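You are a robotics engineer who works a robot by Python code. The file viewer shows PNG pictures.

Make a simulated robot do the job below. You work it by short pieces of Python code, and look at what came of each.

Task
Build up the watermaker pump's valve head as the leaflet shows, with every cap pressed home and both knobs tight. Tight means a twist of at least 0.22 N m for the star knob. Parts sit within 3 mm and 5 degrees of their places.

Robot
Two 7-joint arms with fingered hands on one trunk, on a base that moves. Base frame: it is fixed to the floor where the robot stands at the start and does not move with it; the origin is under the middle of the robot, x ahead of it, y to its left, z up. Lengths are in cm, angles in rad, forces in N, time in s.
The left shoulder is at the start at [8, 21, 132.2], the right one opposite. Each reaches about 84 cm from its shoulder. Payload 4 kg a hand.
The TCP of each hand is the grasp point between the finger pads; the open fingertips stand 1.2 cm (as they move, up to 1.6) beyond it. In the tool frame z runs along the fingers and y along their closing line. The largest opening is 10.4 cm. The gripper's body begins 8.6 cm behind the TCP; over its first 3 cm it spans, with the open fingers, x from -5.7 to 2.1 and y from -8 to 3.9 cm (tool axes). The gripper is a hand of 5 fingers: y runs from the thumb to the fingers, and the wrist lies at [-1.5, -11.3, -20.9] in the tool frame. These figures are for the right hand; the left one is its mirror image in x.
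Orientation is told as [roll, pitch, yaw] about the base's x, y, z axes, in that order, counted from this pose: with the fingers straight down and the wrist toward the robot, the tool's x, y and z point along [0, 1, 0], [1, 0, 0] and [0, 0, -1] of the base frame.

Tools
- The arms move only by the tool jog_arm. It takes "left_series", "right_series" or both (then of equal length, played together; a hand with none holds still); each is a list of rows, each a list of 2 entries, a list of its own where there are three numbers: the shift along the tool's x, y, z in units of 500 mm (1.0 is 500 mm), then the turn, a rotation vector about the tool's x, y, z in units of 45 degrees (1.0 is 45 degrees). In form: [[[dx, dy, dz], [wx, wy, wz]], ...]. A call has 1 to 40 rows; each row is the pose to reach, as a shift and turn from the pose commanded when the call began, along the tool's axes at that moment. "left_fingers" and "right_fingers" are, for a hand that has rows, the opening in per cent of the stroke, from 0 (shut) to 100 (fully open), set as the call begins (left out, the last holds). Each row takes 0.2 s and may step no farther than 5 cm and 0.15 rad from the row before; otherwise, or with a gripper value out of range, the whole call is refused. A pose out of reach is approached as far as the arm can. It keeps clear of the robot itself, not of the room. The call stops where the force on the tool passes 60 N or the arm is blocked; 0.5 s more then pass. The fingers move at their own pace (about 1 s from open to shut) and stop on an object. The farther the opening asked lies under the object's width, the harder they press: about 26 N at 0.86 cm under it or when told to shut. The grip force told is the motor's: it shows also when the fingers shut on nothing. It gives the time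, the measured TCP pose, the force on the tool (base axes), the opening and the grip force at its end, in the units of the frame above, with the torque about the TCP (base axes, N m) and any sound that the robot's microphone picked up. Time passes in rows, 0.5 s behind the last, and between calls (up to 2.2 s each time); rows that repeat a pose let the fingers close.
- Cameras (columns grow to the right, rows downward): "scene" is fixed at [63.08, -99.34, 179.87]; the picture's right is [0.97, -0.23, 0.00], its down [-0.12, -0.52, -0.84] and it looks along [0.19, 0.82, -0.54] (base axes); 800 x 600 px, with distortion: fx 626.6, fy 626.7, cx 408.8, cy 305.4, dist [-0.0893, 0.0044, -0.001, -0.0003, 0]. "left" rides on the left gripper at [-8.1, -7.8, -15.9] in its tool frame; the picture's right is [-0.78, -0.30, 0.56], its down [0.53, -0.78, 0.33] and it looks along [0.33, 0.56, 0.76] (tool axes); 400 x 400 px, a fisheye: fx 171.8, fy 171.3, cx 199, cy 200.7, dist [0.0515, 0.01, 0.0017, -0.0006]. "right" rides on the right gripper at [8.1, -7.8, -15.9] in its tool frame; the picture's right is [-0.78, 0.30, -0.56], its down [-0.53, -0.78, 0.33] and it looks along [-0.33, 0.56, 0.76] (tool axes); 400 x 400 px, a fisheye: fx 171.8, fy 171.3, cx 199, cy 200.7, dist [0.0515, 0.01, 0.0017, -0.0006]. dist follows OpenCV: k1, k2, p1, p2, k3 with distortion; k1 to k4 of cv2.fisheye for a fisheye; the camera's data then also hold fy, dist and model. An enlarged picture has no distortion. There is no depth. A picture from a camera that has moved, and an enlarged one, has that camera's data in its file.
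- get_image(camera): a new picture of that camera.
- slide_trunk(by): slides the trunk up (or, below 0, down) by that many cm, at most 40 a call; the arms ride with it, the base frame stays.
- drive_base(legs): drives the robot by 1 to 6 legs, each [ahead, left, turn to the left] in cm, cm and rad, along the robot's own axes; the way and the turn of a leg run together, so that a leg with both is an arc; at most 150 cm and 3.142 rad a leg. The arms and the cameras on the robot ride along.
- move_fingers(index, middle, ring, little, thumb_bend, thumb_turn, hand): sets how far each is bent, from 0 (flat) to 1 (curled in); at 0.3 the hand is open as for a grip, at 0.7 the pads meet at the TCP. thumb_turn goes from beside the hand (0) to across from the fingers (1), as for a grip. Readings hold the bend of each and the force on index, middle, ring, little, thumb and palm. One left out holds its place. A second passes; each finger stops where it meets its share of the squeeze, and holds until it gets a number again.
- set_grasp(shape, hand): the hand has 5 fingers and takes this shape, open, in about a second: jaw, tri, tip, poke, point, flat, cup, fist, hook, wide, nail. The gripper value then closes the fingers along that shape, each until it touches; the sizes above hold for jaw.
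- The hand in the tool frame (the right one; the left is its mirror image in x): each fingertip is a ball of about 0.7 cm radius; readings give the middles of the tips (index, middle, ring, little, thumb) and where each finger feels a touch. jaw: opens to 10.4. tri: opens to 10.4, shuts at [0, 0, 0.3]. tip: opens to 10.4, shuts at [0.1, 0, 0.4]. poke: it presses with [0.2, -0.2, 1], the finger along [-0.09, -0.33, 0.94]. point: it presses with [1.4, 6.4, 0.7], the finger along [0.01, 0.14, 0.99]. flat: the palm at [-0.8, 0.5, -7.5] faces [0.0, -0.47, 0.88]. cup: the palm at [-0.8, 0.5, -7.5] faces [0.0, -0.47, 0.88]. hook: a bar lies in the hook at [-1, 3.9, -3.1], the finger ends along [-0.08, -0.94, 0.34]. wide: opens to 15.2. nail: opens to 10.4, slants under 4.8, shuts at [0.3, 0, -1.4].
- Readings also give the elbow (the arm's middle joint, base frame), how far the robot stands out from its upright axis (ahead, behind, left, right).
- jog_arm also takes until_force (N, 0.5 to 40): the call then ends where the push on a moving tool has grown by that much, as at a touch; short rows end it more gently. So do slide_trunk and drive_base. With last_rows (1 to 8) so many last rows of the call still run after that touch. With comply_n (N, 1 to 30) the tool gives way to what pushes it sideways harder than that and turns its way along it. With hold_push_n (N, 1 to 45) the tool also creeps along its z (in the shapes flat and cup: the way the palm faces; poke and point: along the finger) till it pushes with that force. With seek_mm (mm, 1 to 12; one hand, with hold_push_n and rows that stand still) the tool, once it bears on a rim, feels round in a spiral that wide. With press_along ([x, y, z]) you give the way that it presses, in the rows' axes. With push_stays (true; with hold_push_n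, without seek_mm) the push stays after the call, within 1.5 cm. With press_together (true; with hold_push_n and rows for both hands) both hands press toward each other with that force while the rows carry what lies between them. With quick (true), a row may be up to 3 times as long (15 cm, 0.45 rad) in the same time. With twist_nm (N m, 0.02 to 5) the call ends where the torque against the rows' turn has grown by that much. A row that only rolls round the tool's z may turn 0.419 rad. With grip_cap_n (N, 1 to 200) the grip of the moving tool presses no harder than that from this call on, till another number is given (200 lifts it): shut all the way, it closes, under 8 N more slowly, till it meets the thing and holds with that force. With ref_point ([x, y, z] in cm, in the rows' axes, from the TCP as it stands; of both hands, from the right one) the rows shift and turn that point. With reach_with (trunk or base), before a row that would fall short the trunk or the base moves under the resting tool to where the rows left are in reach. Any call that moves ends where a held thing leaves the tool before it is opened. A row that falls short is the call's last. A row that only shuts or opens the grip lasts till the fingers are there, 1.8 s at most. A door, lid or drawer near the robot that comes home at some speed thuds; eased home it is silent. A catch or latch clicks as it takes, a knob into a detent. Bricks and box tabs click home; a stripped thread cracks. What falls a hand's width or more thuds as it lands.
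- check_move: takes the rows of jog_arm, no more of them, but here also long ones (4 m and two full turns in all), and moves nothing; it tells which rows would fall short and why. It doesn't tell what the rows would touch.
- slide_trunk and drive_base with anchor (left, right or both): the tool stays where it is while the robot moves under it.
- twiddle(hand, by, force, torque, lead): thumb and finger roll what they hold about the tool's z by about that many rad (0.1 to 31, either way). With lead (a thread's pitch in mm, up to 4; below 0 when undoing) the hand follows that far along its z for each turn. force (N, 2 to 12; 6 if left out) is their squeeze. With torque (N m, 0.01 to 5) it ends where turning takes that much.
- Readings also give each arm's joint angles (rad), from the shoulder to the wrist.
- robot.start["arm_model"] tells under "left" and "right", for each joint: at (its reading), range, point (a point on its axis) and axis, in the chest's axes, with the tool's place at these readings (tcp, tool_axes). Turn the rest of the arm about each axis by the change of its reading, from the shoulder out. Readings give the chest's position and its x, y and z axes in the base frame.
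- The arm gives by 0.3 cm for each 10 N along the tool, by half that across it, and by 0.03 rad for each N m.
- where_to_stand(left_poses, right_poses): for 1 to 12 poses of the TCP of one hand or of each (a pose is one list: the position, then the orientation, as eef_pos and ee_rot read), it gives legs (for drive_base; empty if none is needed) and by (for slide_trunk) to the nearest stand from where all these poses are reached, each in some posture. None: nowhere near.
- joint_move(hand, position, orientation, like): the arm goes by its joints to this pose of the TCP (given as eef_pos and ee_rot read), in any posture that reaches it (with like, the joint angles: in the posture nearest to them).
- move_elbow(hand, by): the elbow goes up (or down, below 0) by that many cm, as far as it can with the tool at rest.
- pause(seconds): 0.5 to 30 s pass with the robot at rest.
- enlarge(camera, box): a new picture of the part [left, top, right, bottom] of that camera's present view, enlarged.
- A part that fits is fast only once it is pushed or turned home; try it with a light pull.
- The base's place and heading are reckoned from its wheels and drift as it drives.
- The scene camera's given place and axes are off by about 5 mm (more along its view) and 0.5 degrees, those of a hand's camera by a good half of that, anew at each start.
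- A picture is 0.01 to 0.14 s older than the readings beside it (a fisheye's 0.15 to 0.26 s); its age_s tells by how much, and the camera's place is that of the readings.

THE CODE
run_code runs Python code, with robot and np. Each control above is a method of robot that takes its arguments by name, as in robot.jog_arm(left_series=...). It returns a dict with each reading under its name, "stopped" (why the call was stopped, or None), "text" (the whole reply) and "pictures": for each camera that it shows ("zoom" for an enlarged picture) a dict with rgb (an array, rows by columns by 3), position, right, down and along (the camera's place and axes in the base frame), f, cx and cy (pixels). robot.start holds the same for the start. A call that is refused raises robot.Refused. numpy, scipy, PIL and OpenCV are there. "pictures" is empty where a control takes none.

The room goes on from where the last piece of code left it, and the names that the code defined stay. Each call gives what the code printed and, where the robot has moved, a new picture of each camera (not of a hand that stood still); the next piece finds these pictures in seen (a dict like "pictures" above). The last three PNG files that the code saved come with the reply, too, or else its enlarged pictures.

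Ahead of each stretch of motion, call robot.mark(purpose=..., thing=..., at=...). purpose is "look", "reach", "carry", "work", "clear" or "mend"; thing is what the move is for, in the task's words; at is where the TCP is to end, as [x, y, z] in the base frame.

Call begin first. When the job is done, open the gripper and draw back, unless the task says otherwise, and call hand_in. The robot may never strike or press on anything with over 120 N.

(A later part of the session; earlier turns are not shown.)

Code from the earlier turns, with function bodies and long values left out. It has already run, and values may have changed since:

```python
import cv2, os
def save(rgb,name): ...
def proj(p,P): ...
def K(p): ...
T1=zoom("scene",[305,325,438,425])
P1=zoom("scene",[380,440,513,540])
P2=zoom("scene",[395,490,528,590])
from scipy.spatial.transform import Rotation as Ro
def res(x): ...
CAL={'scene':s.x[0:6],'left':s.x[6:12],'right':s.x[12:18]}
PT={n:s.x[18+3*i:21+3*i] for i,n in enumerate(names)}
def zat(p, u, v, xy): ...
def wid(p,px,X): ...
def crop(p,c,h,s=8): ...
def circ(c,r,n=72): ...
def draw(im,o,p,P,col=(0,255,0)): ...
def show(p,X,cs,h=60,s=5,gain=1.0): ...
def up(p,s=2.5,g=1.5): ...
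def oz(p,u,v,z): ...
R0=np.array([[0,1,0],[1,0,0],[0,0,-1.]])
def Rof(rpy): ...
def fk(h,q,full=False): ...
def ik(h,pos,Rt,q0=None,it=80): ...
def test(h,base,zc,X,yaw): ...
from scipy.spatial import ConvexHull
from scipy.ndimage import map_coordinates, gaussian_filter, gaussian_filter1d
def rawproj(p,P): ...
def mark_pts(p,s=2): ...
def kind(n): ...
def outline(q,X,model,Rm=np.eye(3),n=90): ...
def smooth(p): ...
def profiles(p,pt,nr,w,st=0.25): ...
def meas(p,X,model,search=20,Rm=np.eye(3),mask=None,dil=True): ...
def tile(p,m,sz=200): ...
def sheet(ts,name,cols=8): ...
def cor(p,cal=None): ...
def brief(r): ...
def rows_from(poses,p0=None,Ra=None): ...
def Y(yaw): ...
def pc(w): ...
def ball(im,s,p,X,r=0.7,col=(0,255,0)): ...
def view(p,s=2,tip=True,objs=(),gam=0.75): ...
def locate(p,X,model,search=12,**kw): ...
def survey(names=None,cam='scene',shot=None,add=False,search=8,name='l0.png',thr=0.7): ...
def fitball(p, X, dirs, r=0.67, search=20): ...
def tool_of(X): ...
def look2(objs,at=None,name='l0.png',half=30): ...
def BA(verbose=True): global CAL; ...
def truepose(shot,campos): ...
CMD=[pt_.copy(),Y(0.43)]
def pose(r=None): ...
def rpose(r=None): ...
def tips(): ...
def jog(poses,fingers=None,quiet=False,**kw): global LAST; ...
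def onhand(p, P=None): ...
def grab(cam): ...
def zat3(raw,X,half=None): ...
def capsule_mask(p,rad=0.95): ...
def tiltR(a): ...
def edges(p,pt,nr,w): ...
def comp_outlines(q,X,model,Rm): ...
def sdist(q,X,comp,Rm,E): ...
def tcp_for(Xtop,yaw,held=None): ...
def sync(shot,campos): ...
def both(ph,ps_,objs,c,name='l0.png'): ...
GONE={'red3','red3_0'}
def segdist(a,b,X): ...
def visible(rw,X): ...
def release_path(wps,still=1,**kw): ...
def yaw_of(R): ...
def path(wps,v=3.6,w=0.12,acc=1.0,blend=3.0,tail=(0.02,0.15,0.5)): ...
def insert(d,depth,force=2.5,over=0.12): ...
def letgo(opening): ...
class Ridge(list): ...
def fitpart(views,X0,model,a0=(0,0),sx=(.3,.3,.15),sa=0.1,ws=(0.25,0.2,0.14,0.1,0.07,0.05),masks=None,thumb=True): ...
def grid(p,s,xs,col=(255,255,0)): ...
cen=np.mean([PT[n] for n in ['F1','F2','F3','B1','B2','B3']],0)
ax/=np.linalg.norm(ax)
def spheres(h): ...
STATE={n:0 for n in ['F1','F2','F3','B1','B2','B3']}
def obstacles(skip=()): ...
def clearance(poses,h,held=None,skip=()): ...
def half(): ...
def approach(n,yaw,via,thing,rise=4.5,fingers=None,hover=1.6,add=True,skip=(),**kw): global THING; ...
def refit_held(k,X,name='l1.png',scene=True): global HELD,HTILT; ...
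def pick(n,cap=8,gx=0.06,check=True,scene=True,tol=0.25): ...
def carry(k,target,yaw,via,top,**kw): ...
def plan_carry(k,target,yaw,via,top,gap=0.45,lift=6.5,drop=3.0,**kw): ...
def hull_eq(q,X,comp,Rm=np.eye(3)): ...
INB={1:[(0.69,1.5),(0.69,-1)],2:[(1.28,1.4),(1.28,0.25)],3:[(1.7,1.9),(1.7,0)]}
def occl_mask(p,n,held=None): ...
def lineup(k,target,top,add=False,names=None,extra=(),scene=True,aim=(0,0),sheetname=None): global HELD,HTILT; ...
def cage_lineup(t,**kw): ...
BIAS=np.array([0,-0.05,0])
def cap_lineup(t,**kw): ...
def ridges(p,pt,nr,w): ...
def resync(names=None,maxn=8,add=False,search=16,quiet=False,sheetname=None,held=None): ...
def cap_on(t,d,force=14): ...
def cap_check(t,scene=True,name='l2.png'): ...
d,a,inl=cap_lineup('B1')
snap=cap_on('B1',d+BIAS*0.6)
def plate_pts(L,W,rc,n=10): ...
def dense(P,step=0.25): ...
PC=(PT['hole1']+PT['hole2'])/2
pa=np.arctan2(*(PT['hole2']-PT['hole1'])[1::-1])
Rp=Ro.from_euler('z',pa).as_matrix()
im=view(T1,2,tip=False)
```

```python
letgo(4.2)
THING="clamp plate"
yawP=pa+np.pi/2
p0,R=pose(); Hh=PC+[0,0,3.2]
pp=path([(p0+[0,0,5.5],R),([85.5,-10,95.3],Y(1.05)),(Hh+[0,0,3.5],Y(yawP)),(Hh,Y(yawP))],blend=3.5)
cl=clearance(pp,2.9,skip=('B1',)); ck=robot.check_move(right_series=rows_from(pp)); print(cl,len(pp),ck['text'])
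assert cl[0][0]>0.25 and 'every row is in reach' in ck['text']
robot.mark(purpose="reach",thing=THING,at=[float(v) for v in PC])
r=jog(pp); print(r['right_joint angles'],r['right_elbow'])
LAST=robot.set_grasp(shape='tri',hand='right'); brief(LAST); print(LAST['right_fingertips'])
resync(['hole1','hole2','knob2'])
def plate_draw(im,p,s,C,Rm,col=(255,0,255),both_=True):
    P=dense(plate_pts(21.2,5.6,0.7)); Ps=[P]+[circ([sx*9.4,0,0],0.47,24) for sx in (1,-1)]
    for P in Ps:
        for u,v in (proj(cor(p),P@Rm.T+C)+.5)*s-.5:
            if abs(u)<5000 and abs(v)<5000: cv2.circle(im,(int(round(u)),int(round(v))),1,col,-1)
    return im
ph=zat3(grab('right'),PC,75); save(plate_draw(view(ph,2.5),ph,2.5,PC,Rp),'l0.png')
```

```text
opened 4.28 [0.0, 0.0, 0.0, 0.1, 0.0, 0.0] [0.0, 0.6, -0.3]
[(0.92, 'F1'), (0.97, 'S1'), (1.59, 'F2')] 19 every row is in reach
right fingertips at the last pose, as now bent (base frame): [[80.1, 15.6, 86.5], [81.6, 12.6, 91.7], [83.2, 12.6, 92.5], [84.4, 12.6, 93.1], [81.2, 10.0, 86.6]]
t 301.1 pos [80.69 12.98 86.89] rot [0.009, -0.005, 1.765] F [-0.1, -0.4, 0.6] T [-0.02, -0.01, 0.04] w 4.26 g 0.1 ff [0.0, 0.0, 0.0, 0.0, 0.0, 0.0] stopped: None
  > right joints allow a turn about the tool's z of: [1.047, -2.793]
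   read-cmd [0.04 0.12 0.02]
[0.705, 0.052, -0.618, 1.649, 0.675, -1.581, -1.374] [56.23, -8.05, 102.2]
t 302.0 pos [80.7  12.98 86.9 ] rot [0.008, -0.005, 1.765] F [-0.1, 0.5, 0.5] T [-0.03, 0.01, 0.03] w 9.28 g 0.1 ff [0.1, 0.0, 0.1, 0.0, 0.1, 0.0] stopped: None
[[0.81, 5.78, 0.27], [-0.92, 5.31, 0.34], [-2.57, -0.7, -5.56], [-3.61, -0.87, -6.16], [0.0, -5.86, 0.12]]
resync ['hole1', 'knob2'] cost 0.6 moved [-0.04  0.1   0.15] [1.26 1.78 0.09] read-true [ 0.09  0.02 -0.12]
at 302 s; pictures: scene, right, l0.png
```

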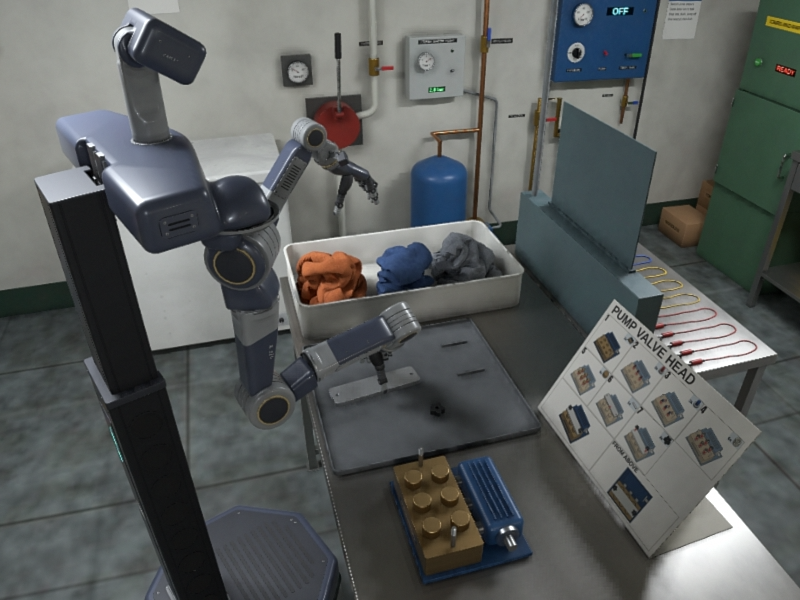

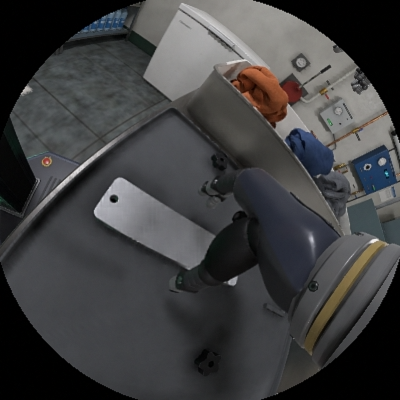

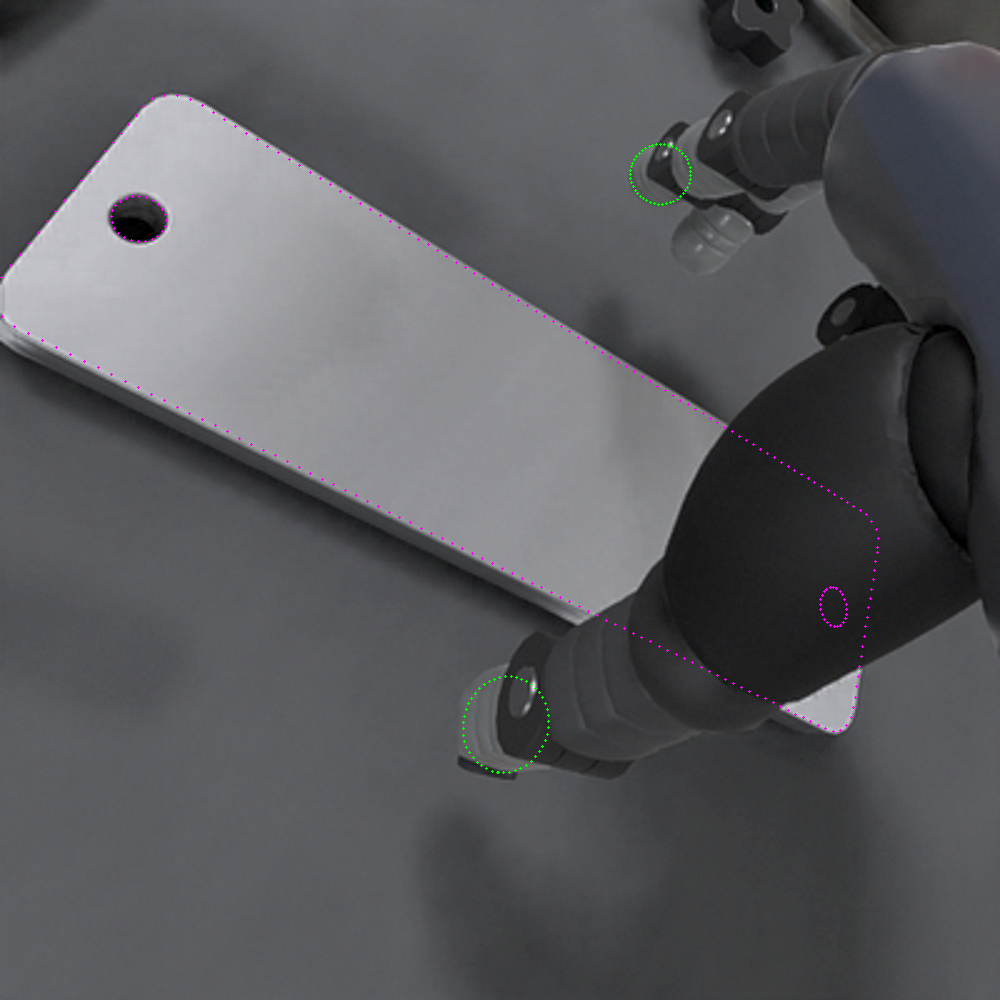

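```python
R=Y(yawP); p0,_=pose(); G=np.r_[PC[:2]+(R@[0.05,0,0])[:2],83.5]
zs=[p0[2]-0.45,p0[2]-0.95,p0[2]-1.45,p0[2]-1.95,p0[2]-2.4,84.25,84.0,83.82,83.66,83.52]
pp=[(np.r_[p0[:2]+(G[:2]-p0[:2])*min(1,(i+1)/3),z],R) for i,z in enumerate(zs)]
r=jog(pp,fingers=pc(7.3),until_force=2.5); print(r['right_fingertips'])
resync(['hole1','knob2'])
r=jog([pose()],fingers=0,grip_cap_n=30); print(r['right_fingertips'],r.get('right_touch'))
resync(['hole1','knob2'])
ph=zat3(grab('right'),PC,85); save(plate_draw(view(ph,2.5),ph,2.5,PC,Rp),'l0.png')
ps_=zat3(grab('scene'),PC); save(plate_draw(view(ps_,1.5),ps_,1.5,PC,Rp),'l1.png'); print(tool_of(PC))
```

```text
t 304.9 pos [80.42 12.71 83.6 ] rot [0.002, -0.003, 1.764] F [0.8, 0.3, 0.0] T [0.08, -0.03, -0.02] w 7.39 g 0.1 ff [0.0, 1.1, 0.0, 0.0, 0.0, 0.1] stopped: stopped in row 10 (right hand): the force on the tool changed by as much as was asked; the commanded pose now lies on the row's line, as far along as the tool got
  > right joints allow a turn about the tool's z of: [1.047, -2.793]
  > stopped in row 10 (right hand): the force on the tool changed by as much as was asked; the commanded pose now lies on the row's line, as far along as the tool got
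   read-cmd [0. 0. 0.]
[[0.95, 4.37, 0.44], [-0.91, 4.37, 0.4], [-2.57, -0.7, -5.56], [-3.56, -0.78, -6.03], [0.01, -4.54, 0.22]]
resync ['hole1', 'knob2'] cost 0.9 moved [0.04 0.07 0.11] [ 0.69 -0.23  1.26] read-true [-0.04 -0.07 -0.11]
t 306.6 pos [80.42 12.74 83.58] rot [0.003, -0.003, 1.764] F [-0.6, 1.0, 1.5] T [0.02, 0.05, 0.09] w 4.79 g 26.4 ff [12.7, 13.5, 0.2, 0.0, 23.9, 0.0] stopped: None
  > right joints allow a turn about the tool's z of: [1.047, -2.793]
   read-cmd [-0.04 -0.04 -0.13]
[[0.81, 3.43, 0.41], [-0.9, 3.46, 0.41], [-2.51, -0.69, -6.05], [-3.57, -0.75, -6.63], [0.01, -3.24, 0.34]] [[0.79, 2.93, 0.45], [-0.85, 2.99, 0.38], None, None, [-0.05, -2.82, 0.34]]
resync ['hole1', 'knob2'] cost 0.5 moved [ 0.03 -0.   -0.01] [0.3  0.09 0.52] read-true [-0.06 -0.04 -0.12]
[-0.18  0.05  0.03]
at 307 s; pictures: scene, right, l0.png, l1.png
```

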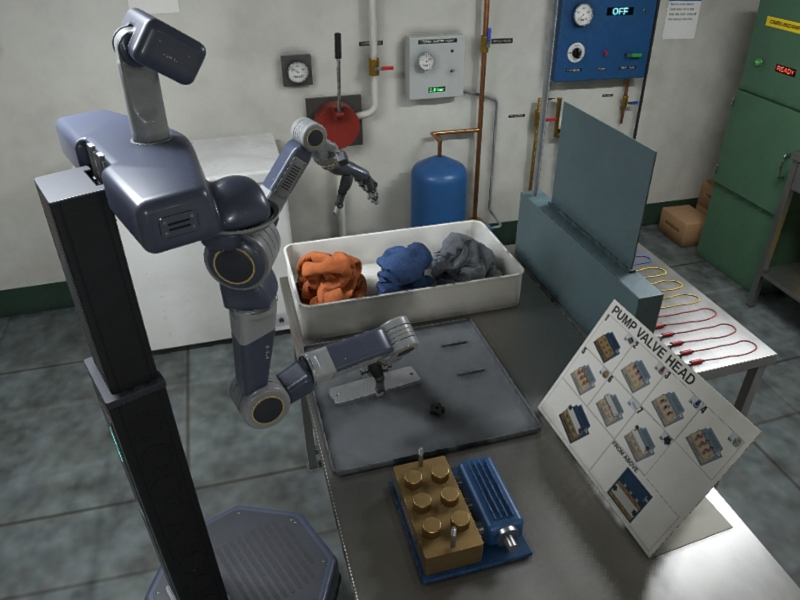

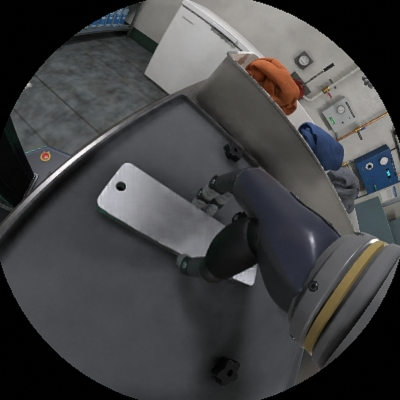

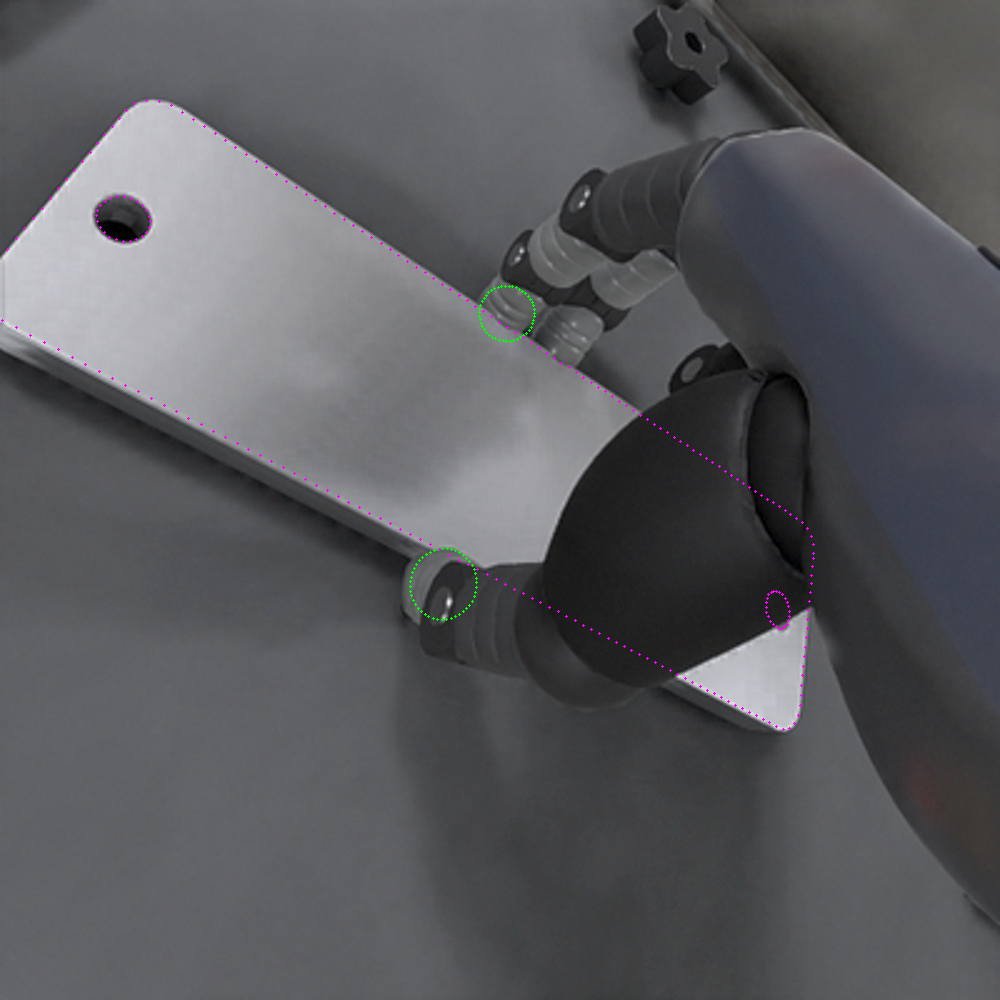

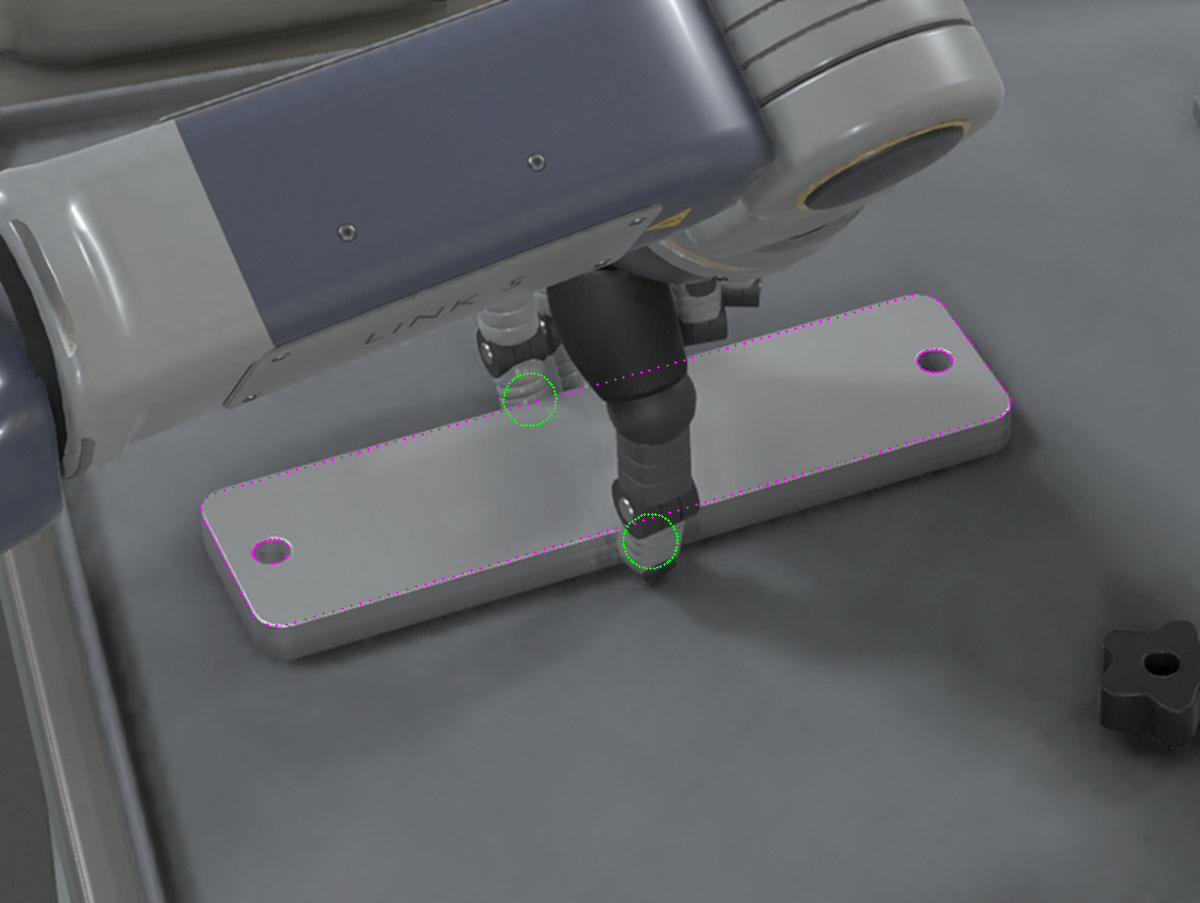

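```python
GONE.update(['hole1','hole2'])
PH=tool_of(PC); PR=pose()[1].T@Rp     # plate in the tool frame
robot.mark(purpose="carry",thing=THING,at=[float(cen[0]),float(cen[1]),float(cen[2]+3.1)])
p0,R=pose()
r=jog([(p0+[0,0,z],R) for z in (0.25,0.7,1.3,2.1,3.0,3.7,4.1,4.25)]); print(r['right_fingertips'],r.get('right_touch'))
def plate_now():
    p,R=pose(); return p+R@PH,R@PR
def plate_fit(views,C0,R0_,sx=0.3,sa=0.05,ws=(0.35,0.25,0.15,0.1,0.06),masks=None):
    out=dense(plate_pts(21.2,5.6,0.7),0.2); holes=[circ([s*9.4,0,0],0.485,30) for s in (1,-1)]
    def tang(P): T=np.roll(P,-1,0)-np.roll(P,1,0); return T/np.linalg.norm(T,axis=1)[:,None]
    P=np.vstack([out]+holes); T=np.vstack([tang(a) for a in [out]+holes]); N=np.stack([T[:,1],-T[:,0],0*T[:,0]],1); ish=np.arange(len(P))>=len(out)
    x=np.zeros(6); pri=np.r_[[1/sx**2]*3,[1/sa**2]*3]
    def tr(x,Q): return Q@(Ro.from_rotvec(x[3:]).as_matrix()@R0_).T+C0+x[:3]
    for w in ws:
        Js=[];rs=[];Ws=[];info=[]
        for i,p in enumerate(views):
            q=cor(p); Xw=tr(x,P); Nw=N@R0_.T; facing=((q['position']-Xw)*Nw).sum(1)>0
            Q=P.copy(); Q[facing&~ish,2]=-1.2     # on the near side the silhouette is the lower edge
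            Xw=tr(x,Q); uv=proj(q,Xw); t2=proj(q,tr(x,Q+0.01*T))-uv; t2/=np.linalg.norm(t2,axis=1)[:,None]; nr=np.stack([t2[:,1],-t2[:,0]],1)
            H,W=p['rgb'].shape[:2]; k=(uv[:,0]>8)&(uv[:,0]<W-8)&(uv[:,1]>8)&(uv[:,1]<H-8)&((Xw-q['position'])@q['along']>1)
            if masks and masks[i]: k&=masks[i](Q)
            if k.sum()<5: continue
            sc=q['f']/((Xw[k]-q['position'])@q['along']); wp=max(2,w*np.median(sc)); s,g=profiles(p,uv[k],nr[k],wp); gi=(g*np.exp(-0.5*(s/wp)**2)).argmax(1); gm=g[np.arange(len(g)),gi]
            J=np.stack([((proj(q,tr(x+np.eye(6)[j]*1e-3,Q[k]))-uv[k])*nr[k]).sum(1)/1e-3/sc for j in range(6)],1)
            Js.append(J); rs.append(-s[gi]/sc); Ws.append(np.where((gm>1)&(gi>0)&(gi<len(s)-1),np.minimum(gm,5)/5,0)); info.append(round(float(((np.abs(s[gi]/sc)<0.04)&(gm>1)).mean()),2))
        J=np.vstack(Js); r0=np.concatenate(rs); W0=np.concatenate(Ws); dx=np.zeros(6)
        for _ in range(10):
            W=W0/(1+((r0+J@dx)/(w*0.4))**2)/0.08**2; A=J.T@(J*W[:,None])+np.diag(pri); dx=np.linalg.solve(A,-J.T@(W*r0)-pri*x)
        x=x+dx
    return C0+x[:3],Ro.from_rotvec(x[3:]).as_matrix()@R0_,info,np.sqrt(np.diag(np.linalg.inv(A)))
resync(['knob2'])
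C,Rm=plate_now(); rw=grab('right'); ph=zat3(rw,C,85); ph1=zat3(rw,C+Rm@[-8,0,0],40); ps_=zat3(grab('scene'),C)
C2,R2,info,sd=plate_fit([ph,ph1,ps_],C,Rm); print(C2-C,Ro.from_matrix(R2@Rm.T).as_rotvec()*57.3,info,sd)
save(np.hstack([plate_draw(view(ph,2.25),ph,2.25,C2,R2),plate_draw(view(ps_,1.5),ps_,1.5,C2,R2)[:900,150:1100]]),'l0.png')
```

```text
t 308.5 pos [80.6  12.64 87.92] rot [0.003, -0.001, 1.764] F [-0.1, -0.1, -4.1] T [0.01, 0.02, -0.04] w 4.64 g 25.5 ff [12.5, 13.0, 0.1, 0.1, 25.4, 0.0] stopped: None
  > right joints allow a turn about the tool's z of: [1.047, -2.793]
   read-cmd [ 0.12 -0.14 -0.03]
[[0.84, 3.28, 0.43], [-0.9, 3.2, 0.38], [-2.53, -0.5, -6.55], [-3.65, -0.54, -7.04], [0.06, -3.22, 0.31]] [[0.76, 2.85, 0.4], [-0.91, 2.86, 0.41], None, None, [0.11, -2.9, 0.32]]
resync ['knob2'] cost 0.9 moved [-0.04 -0.11  0.01] [-0.68  0.13  0.31] read-true [ 0.16 -0.03 -0.05]
[ 0.05 -0.05 -0.05] [ 1.34  0.49 -0.19] [0.47, 0.76, 0.85] [0.01 0.01 0.01 0.   0.   0.  ]
at 308 s; pictures: scene, right, l0.png
```

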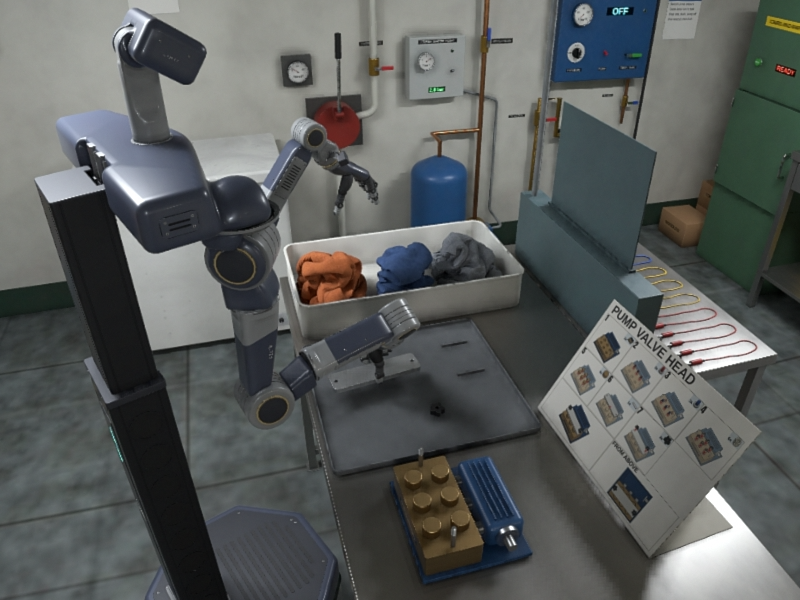

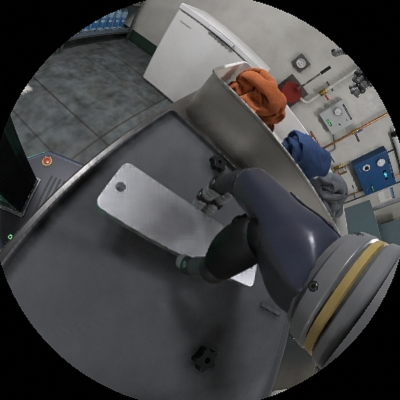

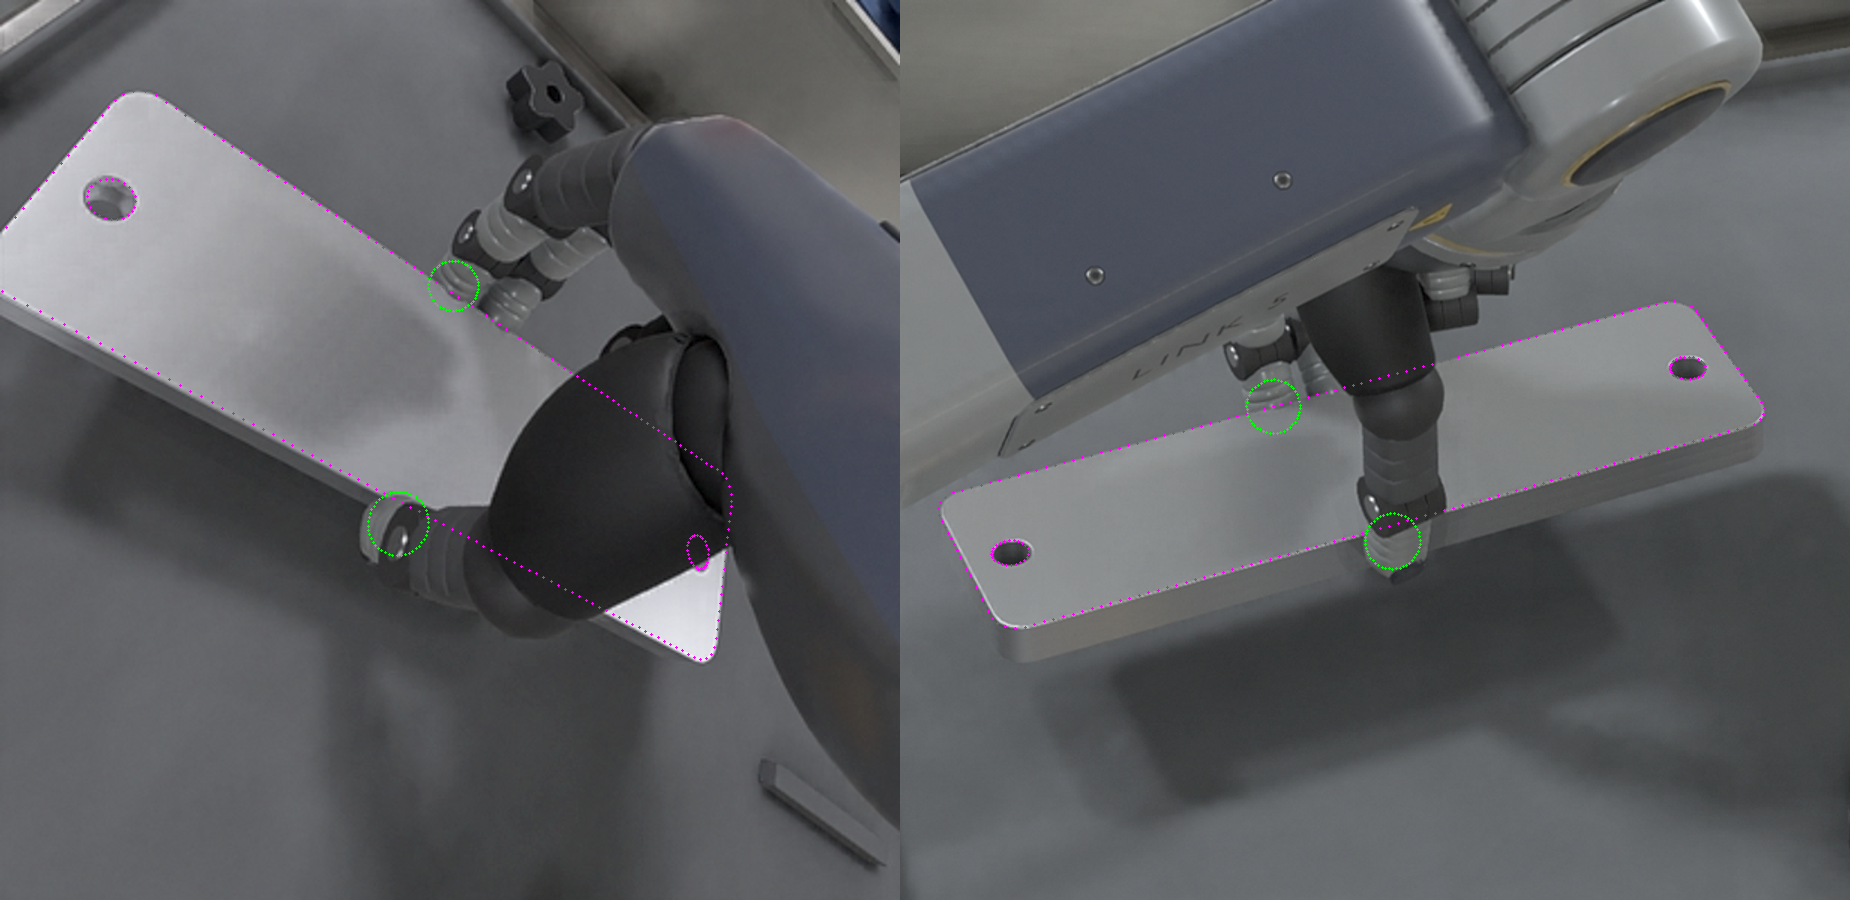

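```python
PH=tool_of(C2); PR=pose()[1].T@Ro.from_rotvec(Ro.from_matrix(R2@Rm.T).as_rotvec()*[0.4,0.8,1]).as_matrix()@Rm
RT=Ro.from_euler('z',np.arctan2(-ax[1],-ax[0])).as_matrix()
def plate_tcp(z):
    R=RT@PR.T; return np.r_[cen[:2],z]-R@PH,R
H,RH=plate_tcp(PT['S1'][2]+0.6+1.2); print(H,Ro.from_matrix(RH@R0.T).as_euler('xyz'))
p0,R=pose()
pp=path([(np.r_[p0[:2],96.5],R),([83.5,-10,97],Y(0.55)),(H+[0,0,2.0],RH),(H,RH)],blend=4,v=3.2,w=0.11)
low=min((p+R_@PH)[2]-1.2 for p,R_ in pp if p[1]<-2); ck=robot.check_move(right_series=rows_from(pp)); print(len(pp),low,ck['text'])
assert low>93.6 and 'every row is in reach' in ck['text']
r=jog(pp); print(r['right_joint angles'])
resync(['knob1','knob2'])
C,Rm=plate_now(); rw=grab('right'); ph=zat3(rw,C,85); ph1=zat3(rw,C+Rm@[-8.5,0,-2],40); srw=grab('scene'); ps_=zat3(srw,C+Rm@[5,0,-2])
im=plate_draw(view(ph1,2.25,objs=[(PT['S1'],'stud')]),ph1,2.25,C,Rm)
save(np.hstack([im,plate_draw(view(ps_,1.5,objs=[(PT['S2'],'stud')]),ps_,1.5,C,Rm)[:900,150:1100]]),'l0.png'); save(plate_draw(view(ph,2.25),ph,2.25,C,Rm),'l1.png')
```

```text
[ 84.44 -27.29  95.02] [-0.    0.01  0.05]
25 93.73768142087928 every row is in reach
right fingertips at the last pose, as now bent (base frame): [[87.9, -26.2, 94.4], [88.0, -27.9, 94.4], [84.3, -29.7, 101.3], [84.4, -30.9, 101.8], [81.3, -27.3, 94.6]]
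t 314.5 pos [ 84.62 -27.24  94.89] rot [-0.004, 0.013, 0.057] F [-0.8, -0.8, -4.8] T [-0.01, -0.02, 0.05] w 4.62 g 26.3 ff [12.6, 12.4, 0.0, 0.2, 25.1, 0.0] stopped: None
  > right joints allow a turn about the tool's z of: [2.094, -3.142]
   read-cmd [ 0.18  0.05 -0.13]
[1.248, 0.094, 0.12, 1.887, 0.511, -1.595, -0.887]
resync ['knob1'] cost 0.4 moved [ 0.1   0.04 -0.07] [-0.52  1.3   1.08] read-true [ 0.08  0.01 -0.06]
at 315 s; pictures: scene, right, l0.png, l1.png
```

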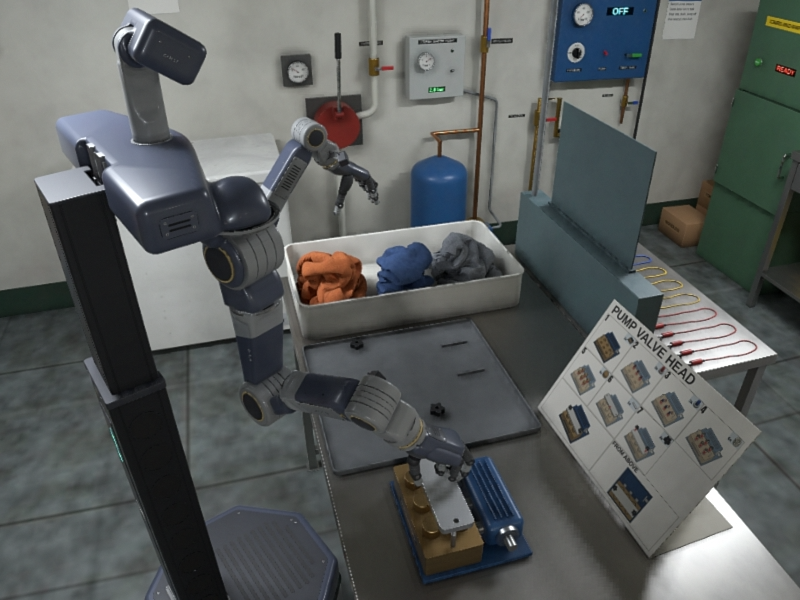

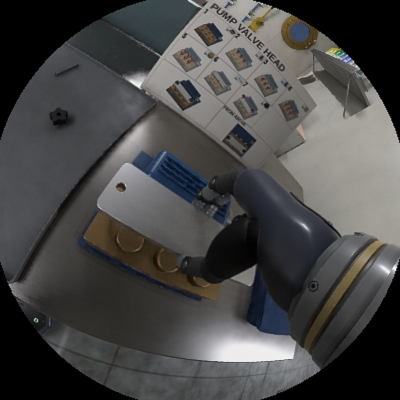

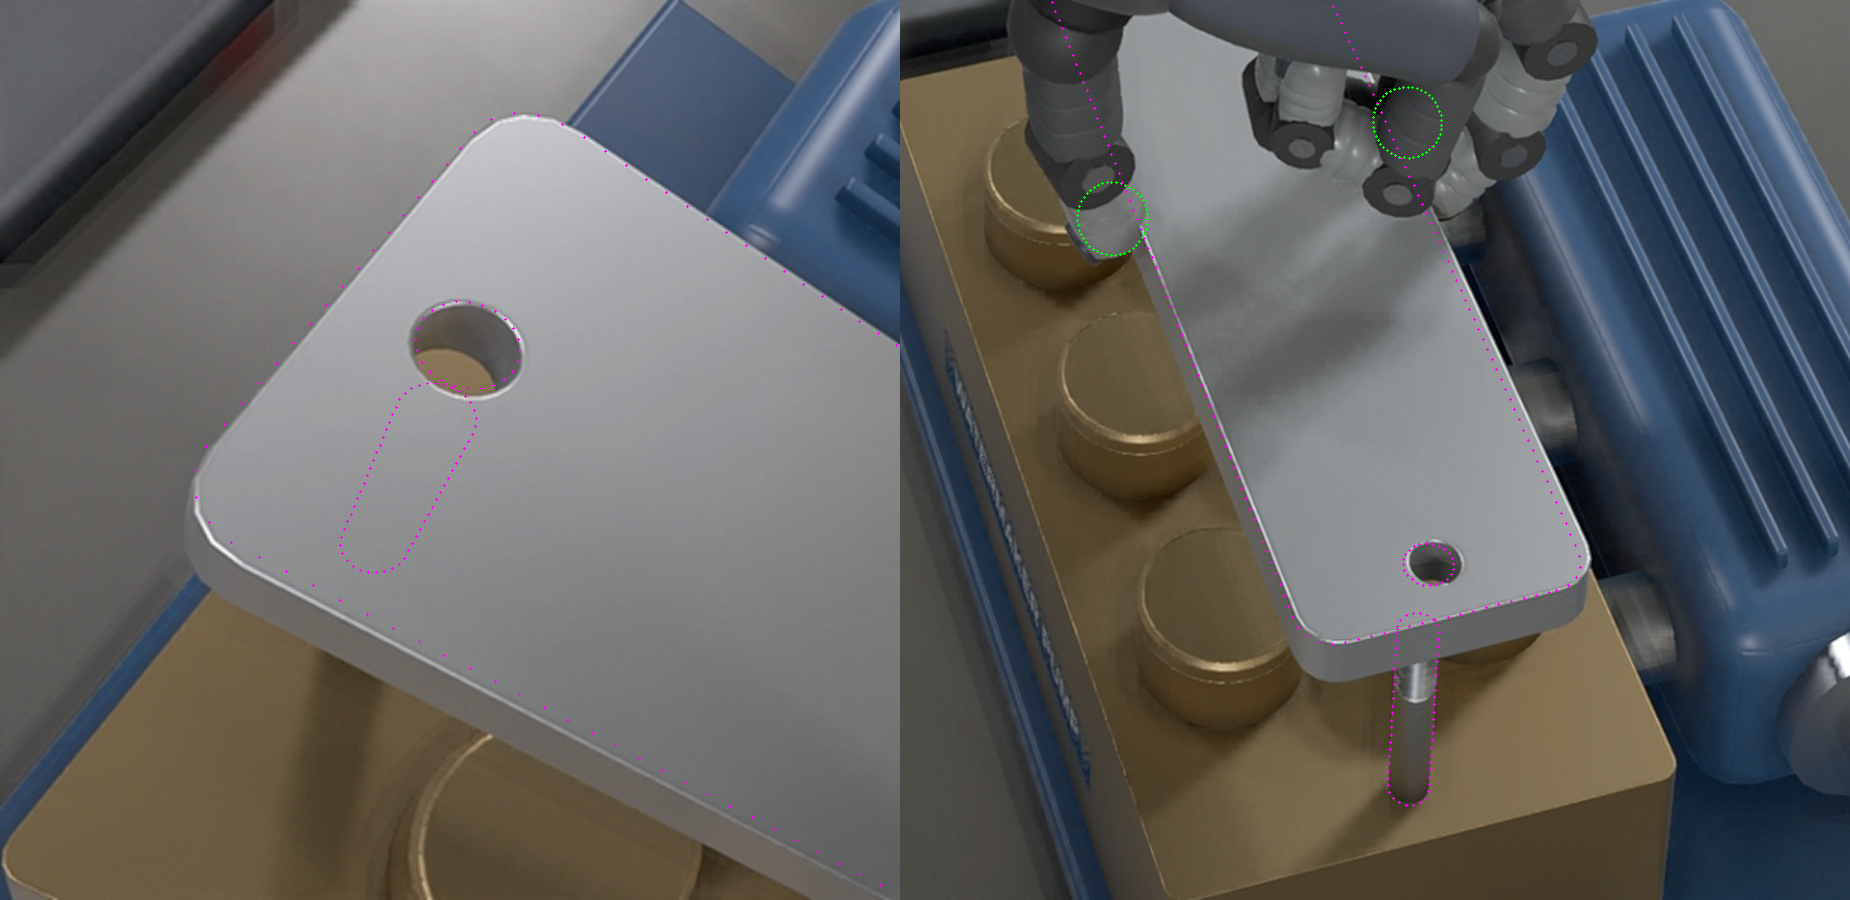

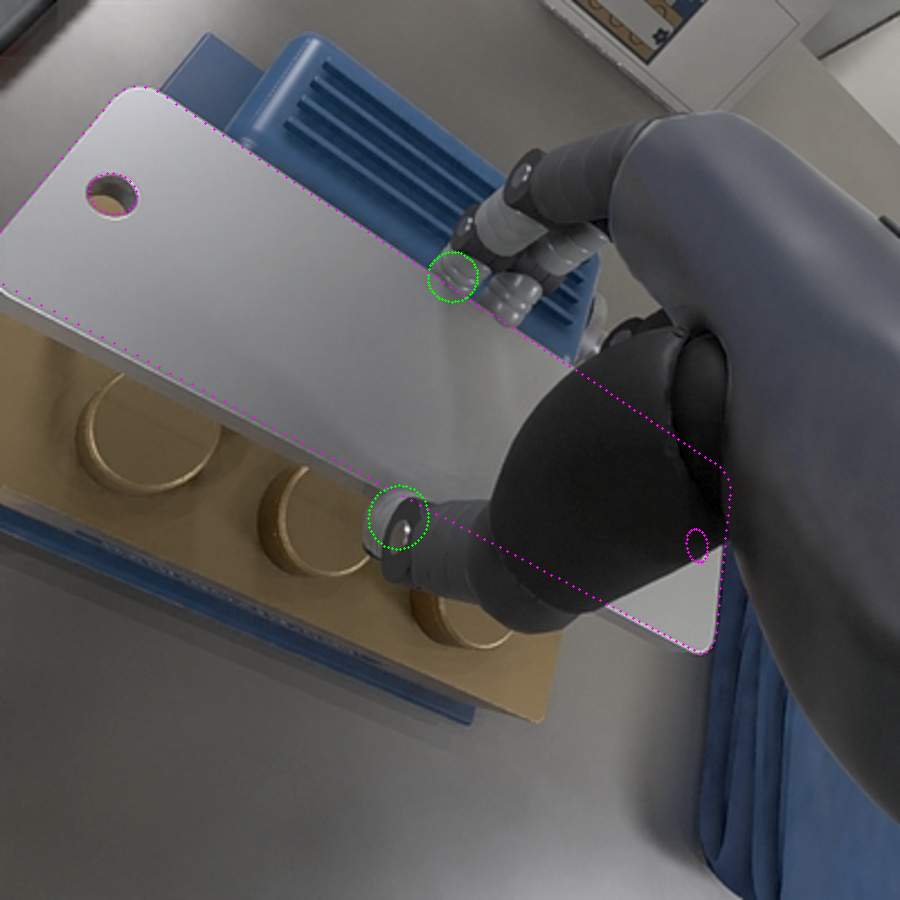

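```python
RB_=Ro.from_euler('z',np.arctan2(ax[1],ax[0])).as_matrix()   # block axes: x along the row (to the left), y toward the robot
for p_,u,v in [(P1,86,160),(P1,385,95),(P2,192,406),(P2,525,318),(P1,140,280),(P1,240,125),(P2,350,365),(P2,470,205)]: print(RB_.T@(oz(p_,u,v,cen[2])-cen))
def curve_fit_shift(p,Pw,Tw,w,mask=None,ridge=False):
    q=cor(p); uv=proj(q,Pw); t2=proj(q,Pw+0.01*Tw)-uv; t2/=np.linalg.norm(t2,axis=1)[:,None]; nr=np.stack([t2[:,1],-t2[:,0]],1)
    H,W=p['rgb'].shape[:2]; k=(uv[:,0]>8)&(uv[:,0]<W-8)&(uv[:,1]>8)&(uv[:,1]<H-8)
    if mask: k&=mask(uv)
    return uv,nr,k
def tang(P): T=np.roll(P,-1,0)-np.roll(P,1,0); return T/np.linalg.norm(T,axis=1)[:,None]
def fit_block(views,dims,ws=(0.3,0.2,0.1,0.06)):
    x=np.array(dims,float)
    def pts_(x): 
        P=plate_pts(x[0],x[1],0.3,4); P=np.vstack([P,P[:1]]); P=np.vstack([P[i]+(P[i+1]-P[i])*t for i in range(len(P)-1) for t in (np.linspace(0,1,40,endpoint=False) if i%4==3 else [0])]); return (P+[x[2],x[3],0])@RB_.T+cen
    for w in ws:
        Js=[];rs=[];Ws=[]
        for p in views:
            Pw=pts_(x); uv,nr,k=curve_fit_shift(p,Pw,tang(Pw),w); q=cor(p); sc=q['f']/((cen-q['position'])@q['along']); wp=max(2,w*sc)
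            s,g=profiles(p,uv[k],nr[k],wp); gi=(g*np.exp(-0.5*(s/wp)**2)).argmax(1); gm=g[np.arange(len(g)),gi]
            Js.append(np.stack([((proj(q,pts_(x+np.eye(4)[j]*1e-3))-uv)*nr).sum(1)[k]/1e-3/sc for j in range(4)],1)); rs.append(-s[gi]/sc); Ws.append(np.minimum(gm,5)/5)
        J=np.vstack(Js);r0=np.concatenate(rs);W0=np.concatenate(Ws);dx=np.zeros(4)
        for _ in range(8):
            W=W0/(1+((r0+J@dx)/(w*.4))**2); dx=np.linalg.solve(J.T@(J*W[:,None])+1e-3*np.eye(4),-J.T@(W*r0))
        x=x+dx
    return x,pts_(x)
bd,BLK=fit_block([P1,P2],[21.3,9.7,0,0]); print(bd)
```

```text
[10.43  5.12  0.  ]
[10.43 -5.16 -0.  ]
[-10.54   5.07   0.  ]
[-10.46  -5.14   0.  ]
[5.19 4.75 0.  ]
[10.5  -0.14  0.  ]
[-10.53   0.29   0.  ]
[-6.36 -5.    0.  ]
[21.18 10.41  0.   -0.  ]
at 315 s; pictures: none, as the robot has not moved
```

```python
def inside(eq,uv,m=0): return (uv@eq[:,:2].T+eq[:,2]).max(1)<m
def plate_eq(q,C,Rm):
    P=plate_pts(21.2,5.6,0.7); return ConvexHull(proj(q,np.vstack([P,P-[0,0,1.2]])@Rm.T+C)).equations
def hand_mask(p):
    # rough outline of thumb, palm and fingers in a hand picture
    p0,R=pose(); q=cor(p); S=spheres(half()); S=np.vstack([S,[[-1.5,-2,-9,4.2],[-1.5,-5,-11,3.5],[0,-3.3,-5.5,1.9],[-0.9,half(),0.4,.8],[-0.9,half()+1.3,-0.8,.9]]])
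    Cs=S[:,:3]@R.T+p0; D=Cs-q['position']; dist=np.linalg.norm(D,axis=1); D/=dist[:,None]; ang=np.arcsin(np.minimum(1,(S[:,3]+0.25)/dist))
    def f(uv):
        d=q['right']*((uv[:,0:1]-q['cx'])/q['f'])+q['down']*((uv[:,1:2]-q['cy'])/q['f'])+q['along']; d/=np.linalg.norm(d,axis=1)[:,None]
        return (np.arccos(np.clip(d@D.T,-1,1))>ang).all(1)
    return f
def sync_edges(curves,views,occ=None,ws=(0.3,0.2,0.12,0.07),draw_=None):
    # curves: list of (points, ridge?) fixed in the room; moves my estimate of the hand's pose
    p0,R=pose(); c=views[0]['position'].copy(); rp,rR=rpose(); x=np.zeros(6); er=Ro.from_matrix(rR@R.T).as_rotvec()
    pri=np.r_[[1/.15**2]*3,[1/.0025**2]*3]; x0=np.r_[(rp+[0,0,.07]-p0)*0.5,er*0.5]; base=[]
    for p in views:
        hm=hand_mask(p); q=cor(p)
        for Pw,rd in curves:
            Tw=tang(Pw); uv,nr,k=curve_fit_shift(p,Pw,Tw,0); k&=hm(uv)&((Pw-q['position'])@q['along']>3)
            if occ: k&=occ(q,uv,Pw)
            if k.sum()>3: base.append((p,Pw[k],nr[k],rd))
    for w in ws:
        Js=[];rs=[];Ws=[];inl=[]
        for p,Pw,nr,rd in base:
            cq=lambda x:cor(dict(p,shot='x'),dict(CAL,shot={'x':x})); q=cq(x); uv=proj(q,Pw); sc=q['f']/((Pw-q['position'])@q['along']); wp=max(2,w*np.median(sc))
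            if rd:
                st=0.25; s=np.arange(-wp-5,wp+5,st); xy=uv[:,None]+nr[:,None]*s[None,:,None]; v=map_coordinates(smooth(p).mean(-1),[xy[...,1],xy[...,0]],order=1,mode='nearest'); g=-gaussian_filter1d(v,1.1/st,axis=1,order=2)/st**2*(np.abs(s)<=wp)*1.5
            else: s,g=profiles(p,uv,nr,wp)
            gi=(g*np.exp(-0.5*(s/wp)**2)).argmax(1); gm=g[np.arange(len(g)),gi]
            Js.append(np.stack([((proj(cq(x+np.eye(6)[j]*1e-4),Pw)-uv)*nr).sum(1)/1e-4/sc for j in range(6)],1)); rs.append(-s[gi]/sc); Ws.append(np.where(gm>1,np.minimum(gm,5)/5,0)); inl.append((len(uv),round(float(((np.abs(s[gi]/sc)<0.04)&(gm>1)).mean()),2)))
        J=np.vstack(Js);r0=np.concatenate(rs);W0=np.concatenate(Ws);dx=np.zeros(6)
        for _ in range(10):
            W=W0/(1+((r0+J@dx)/(w*.4))**2)/0.1**2; A=J.T@(J*W[:,None])+np.diag(pri); dx=np.linalg.solve(A,-J.T@(W*r0)-pri*(x-x0))
        x=x+dx
    Q=Ro.from_rotvec(x[3:]).as_matrix(); CMD[0],CMD[1]=c+x[:3]+Q@(p0-c),Q@R
    for p in views: onhand(p)
    print('edges moved',CMD[0]-p0,x[3:]*1e3,inl,'read-true',rp-CMD[0])
    if draw_:
        ims=[]
        for p in views:
            im=view(p,2,tip=False)
            for p_,Pw,nr,rd in base:
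                if p_ is p:
                    for u,v in (proj(cor(p),Pw)+.5)*2-.5: cv2.circle(im,(int(round(u)),int(round(v))),1,(0,255,0),-1)
            ims.append(im)
        save(np.hstack(ims),draw_)
BLKD=dense(plate_pts(21.18,10.41,0.3),0.2)@RB_.T+cen
CAPR=[(circ(PT[n]+[0,0,1.85-0.04],1.61,50),True) for n in STATE]
def occ_plate(q,uv,Pw):
    C,Rm=plate_now(); k=~inside(plate_eq(q,C,Rm),uv,5)
    if abs(Pw[0,2]-cen[2])<0.1:
        for n in STATE: k&=~inside(hull_eq(q,PT[n],INB[3]),uv,4)
    return k
def plate_lineup(name='l0.png'):
    global PH,PR
    C,Rm=plate_now(); rw=grab('right'); va=zat3(rw,PT['F1']+[-1,2,0],42); vb=zat3(rw,PT['F3']+[-1.5,0,0],36)
    sync_edges([(BLKD,False)]+CAPR,[va,vb],occ_plate,draw_='l1.png')
    C,Rm=plate_now(); rw=grab('right'); ph=zat3(rw,C,85); ph1=zat3(rw,C+Rm@[-8.5,0,-2],40); ph2=zat3(rw,C+Rm@[9,-1.5,0],30); srw=grab('scene'); ps_=zat3(srw,C+Rm@[5,0,-2])
    def mk(p):
        hm=hand_mask(p); return lambda Q:hm(proj(cor(p),Q@Rm.T+C))
    C2,R2,info,sd=plate_fit([ph,ph1,ph2,ps_],C,Rm,masks=[mk(ph),mk(ph1),mk(ph2),lambda Q:Q[:,0]>1],sa=0.015,sx=0.15)
    PH=tool_of(C2); PR=pose()[1].T@R2
    print('plate',C2,'rot err',Ro.from_matrix(R2@RT.T).as_rotvec()*57.3,info)
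    for s,n in ((-1,'S1'),(1,'S2')): print(n,'stud - hole',PT[n]-(C2+R2@[s*9.4,0,-1.2]))
    save(np.hstack([plate_draw(view(ph1,2.25,objs=[(PT['S1'],'stud')]),ph1,2.25,C2,R2),plate_draw(view(ps_,1.5,objs=[(PT['S2'],'stud')]),ps_,1.5,C2,R2)[:900,150:1100]]),name)
    return C2,R2
C2,R2=plate_lineup()
```

```text
edges moved [ 0.1   0.02 -0.02] [-0.52  0.05  2.93] [(68, 1.0), (32, 0.47), (66, 1.0), (23, 0.17)] read-true [-0.02 -0.01 -0.04]
plate [ 84.83 -27.4   94.63] rot err [-1.31 -0.21 -0.32] [0.73, 0.91, 0.73]
S1 stud - hole [-0.45 -0.09 -0.07]
S2 stud - hole [-0.34 -0.09 -0.5 ]
at 315 s; pictures: l1.png, l0.png
```

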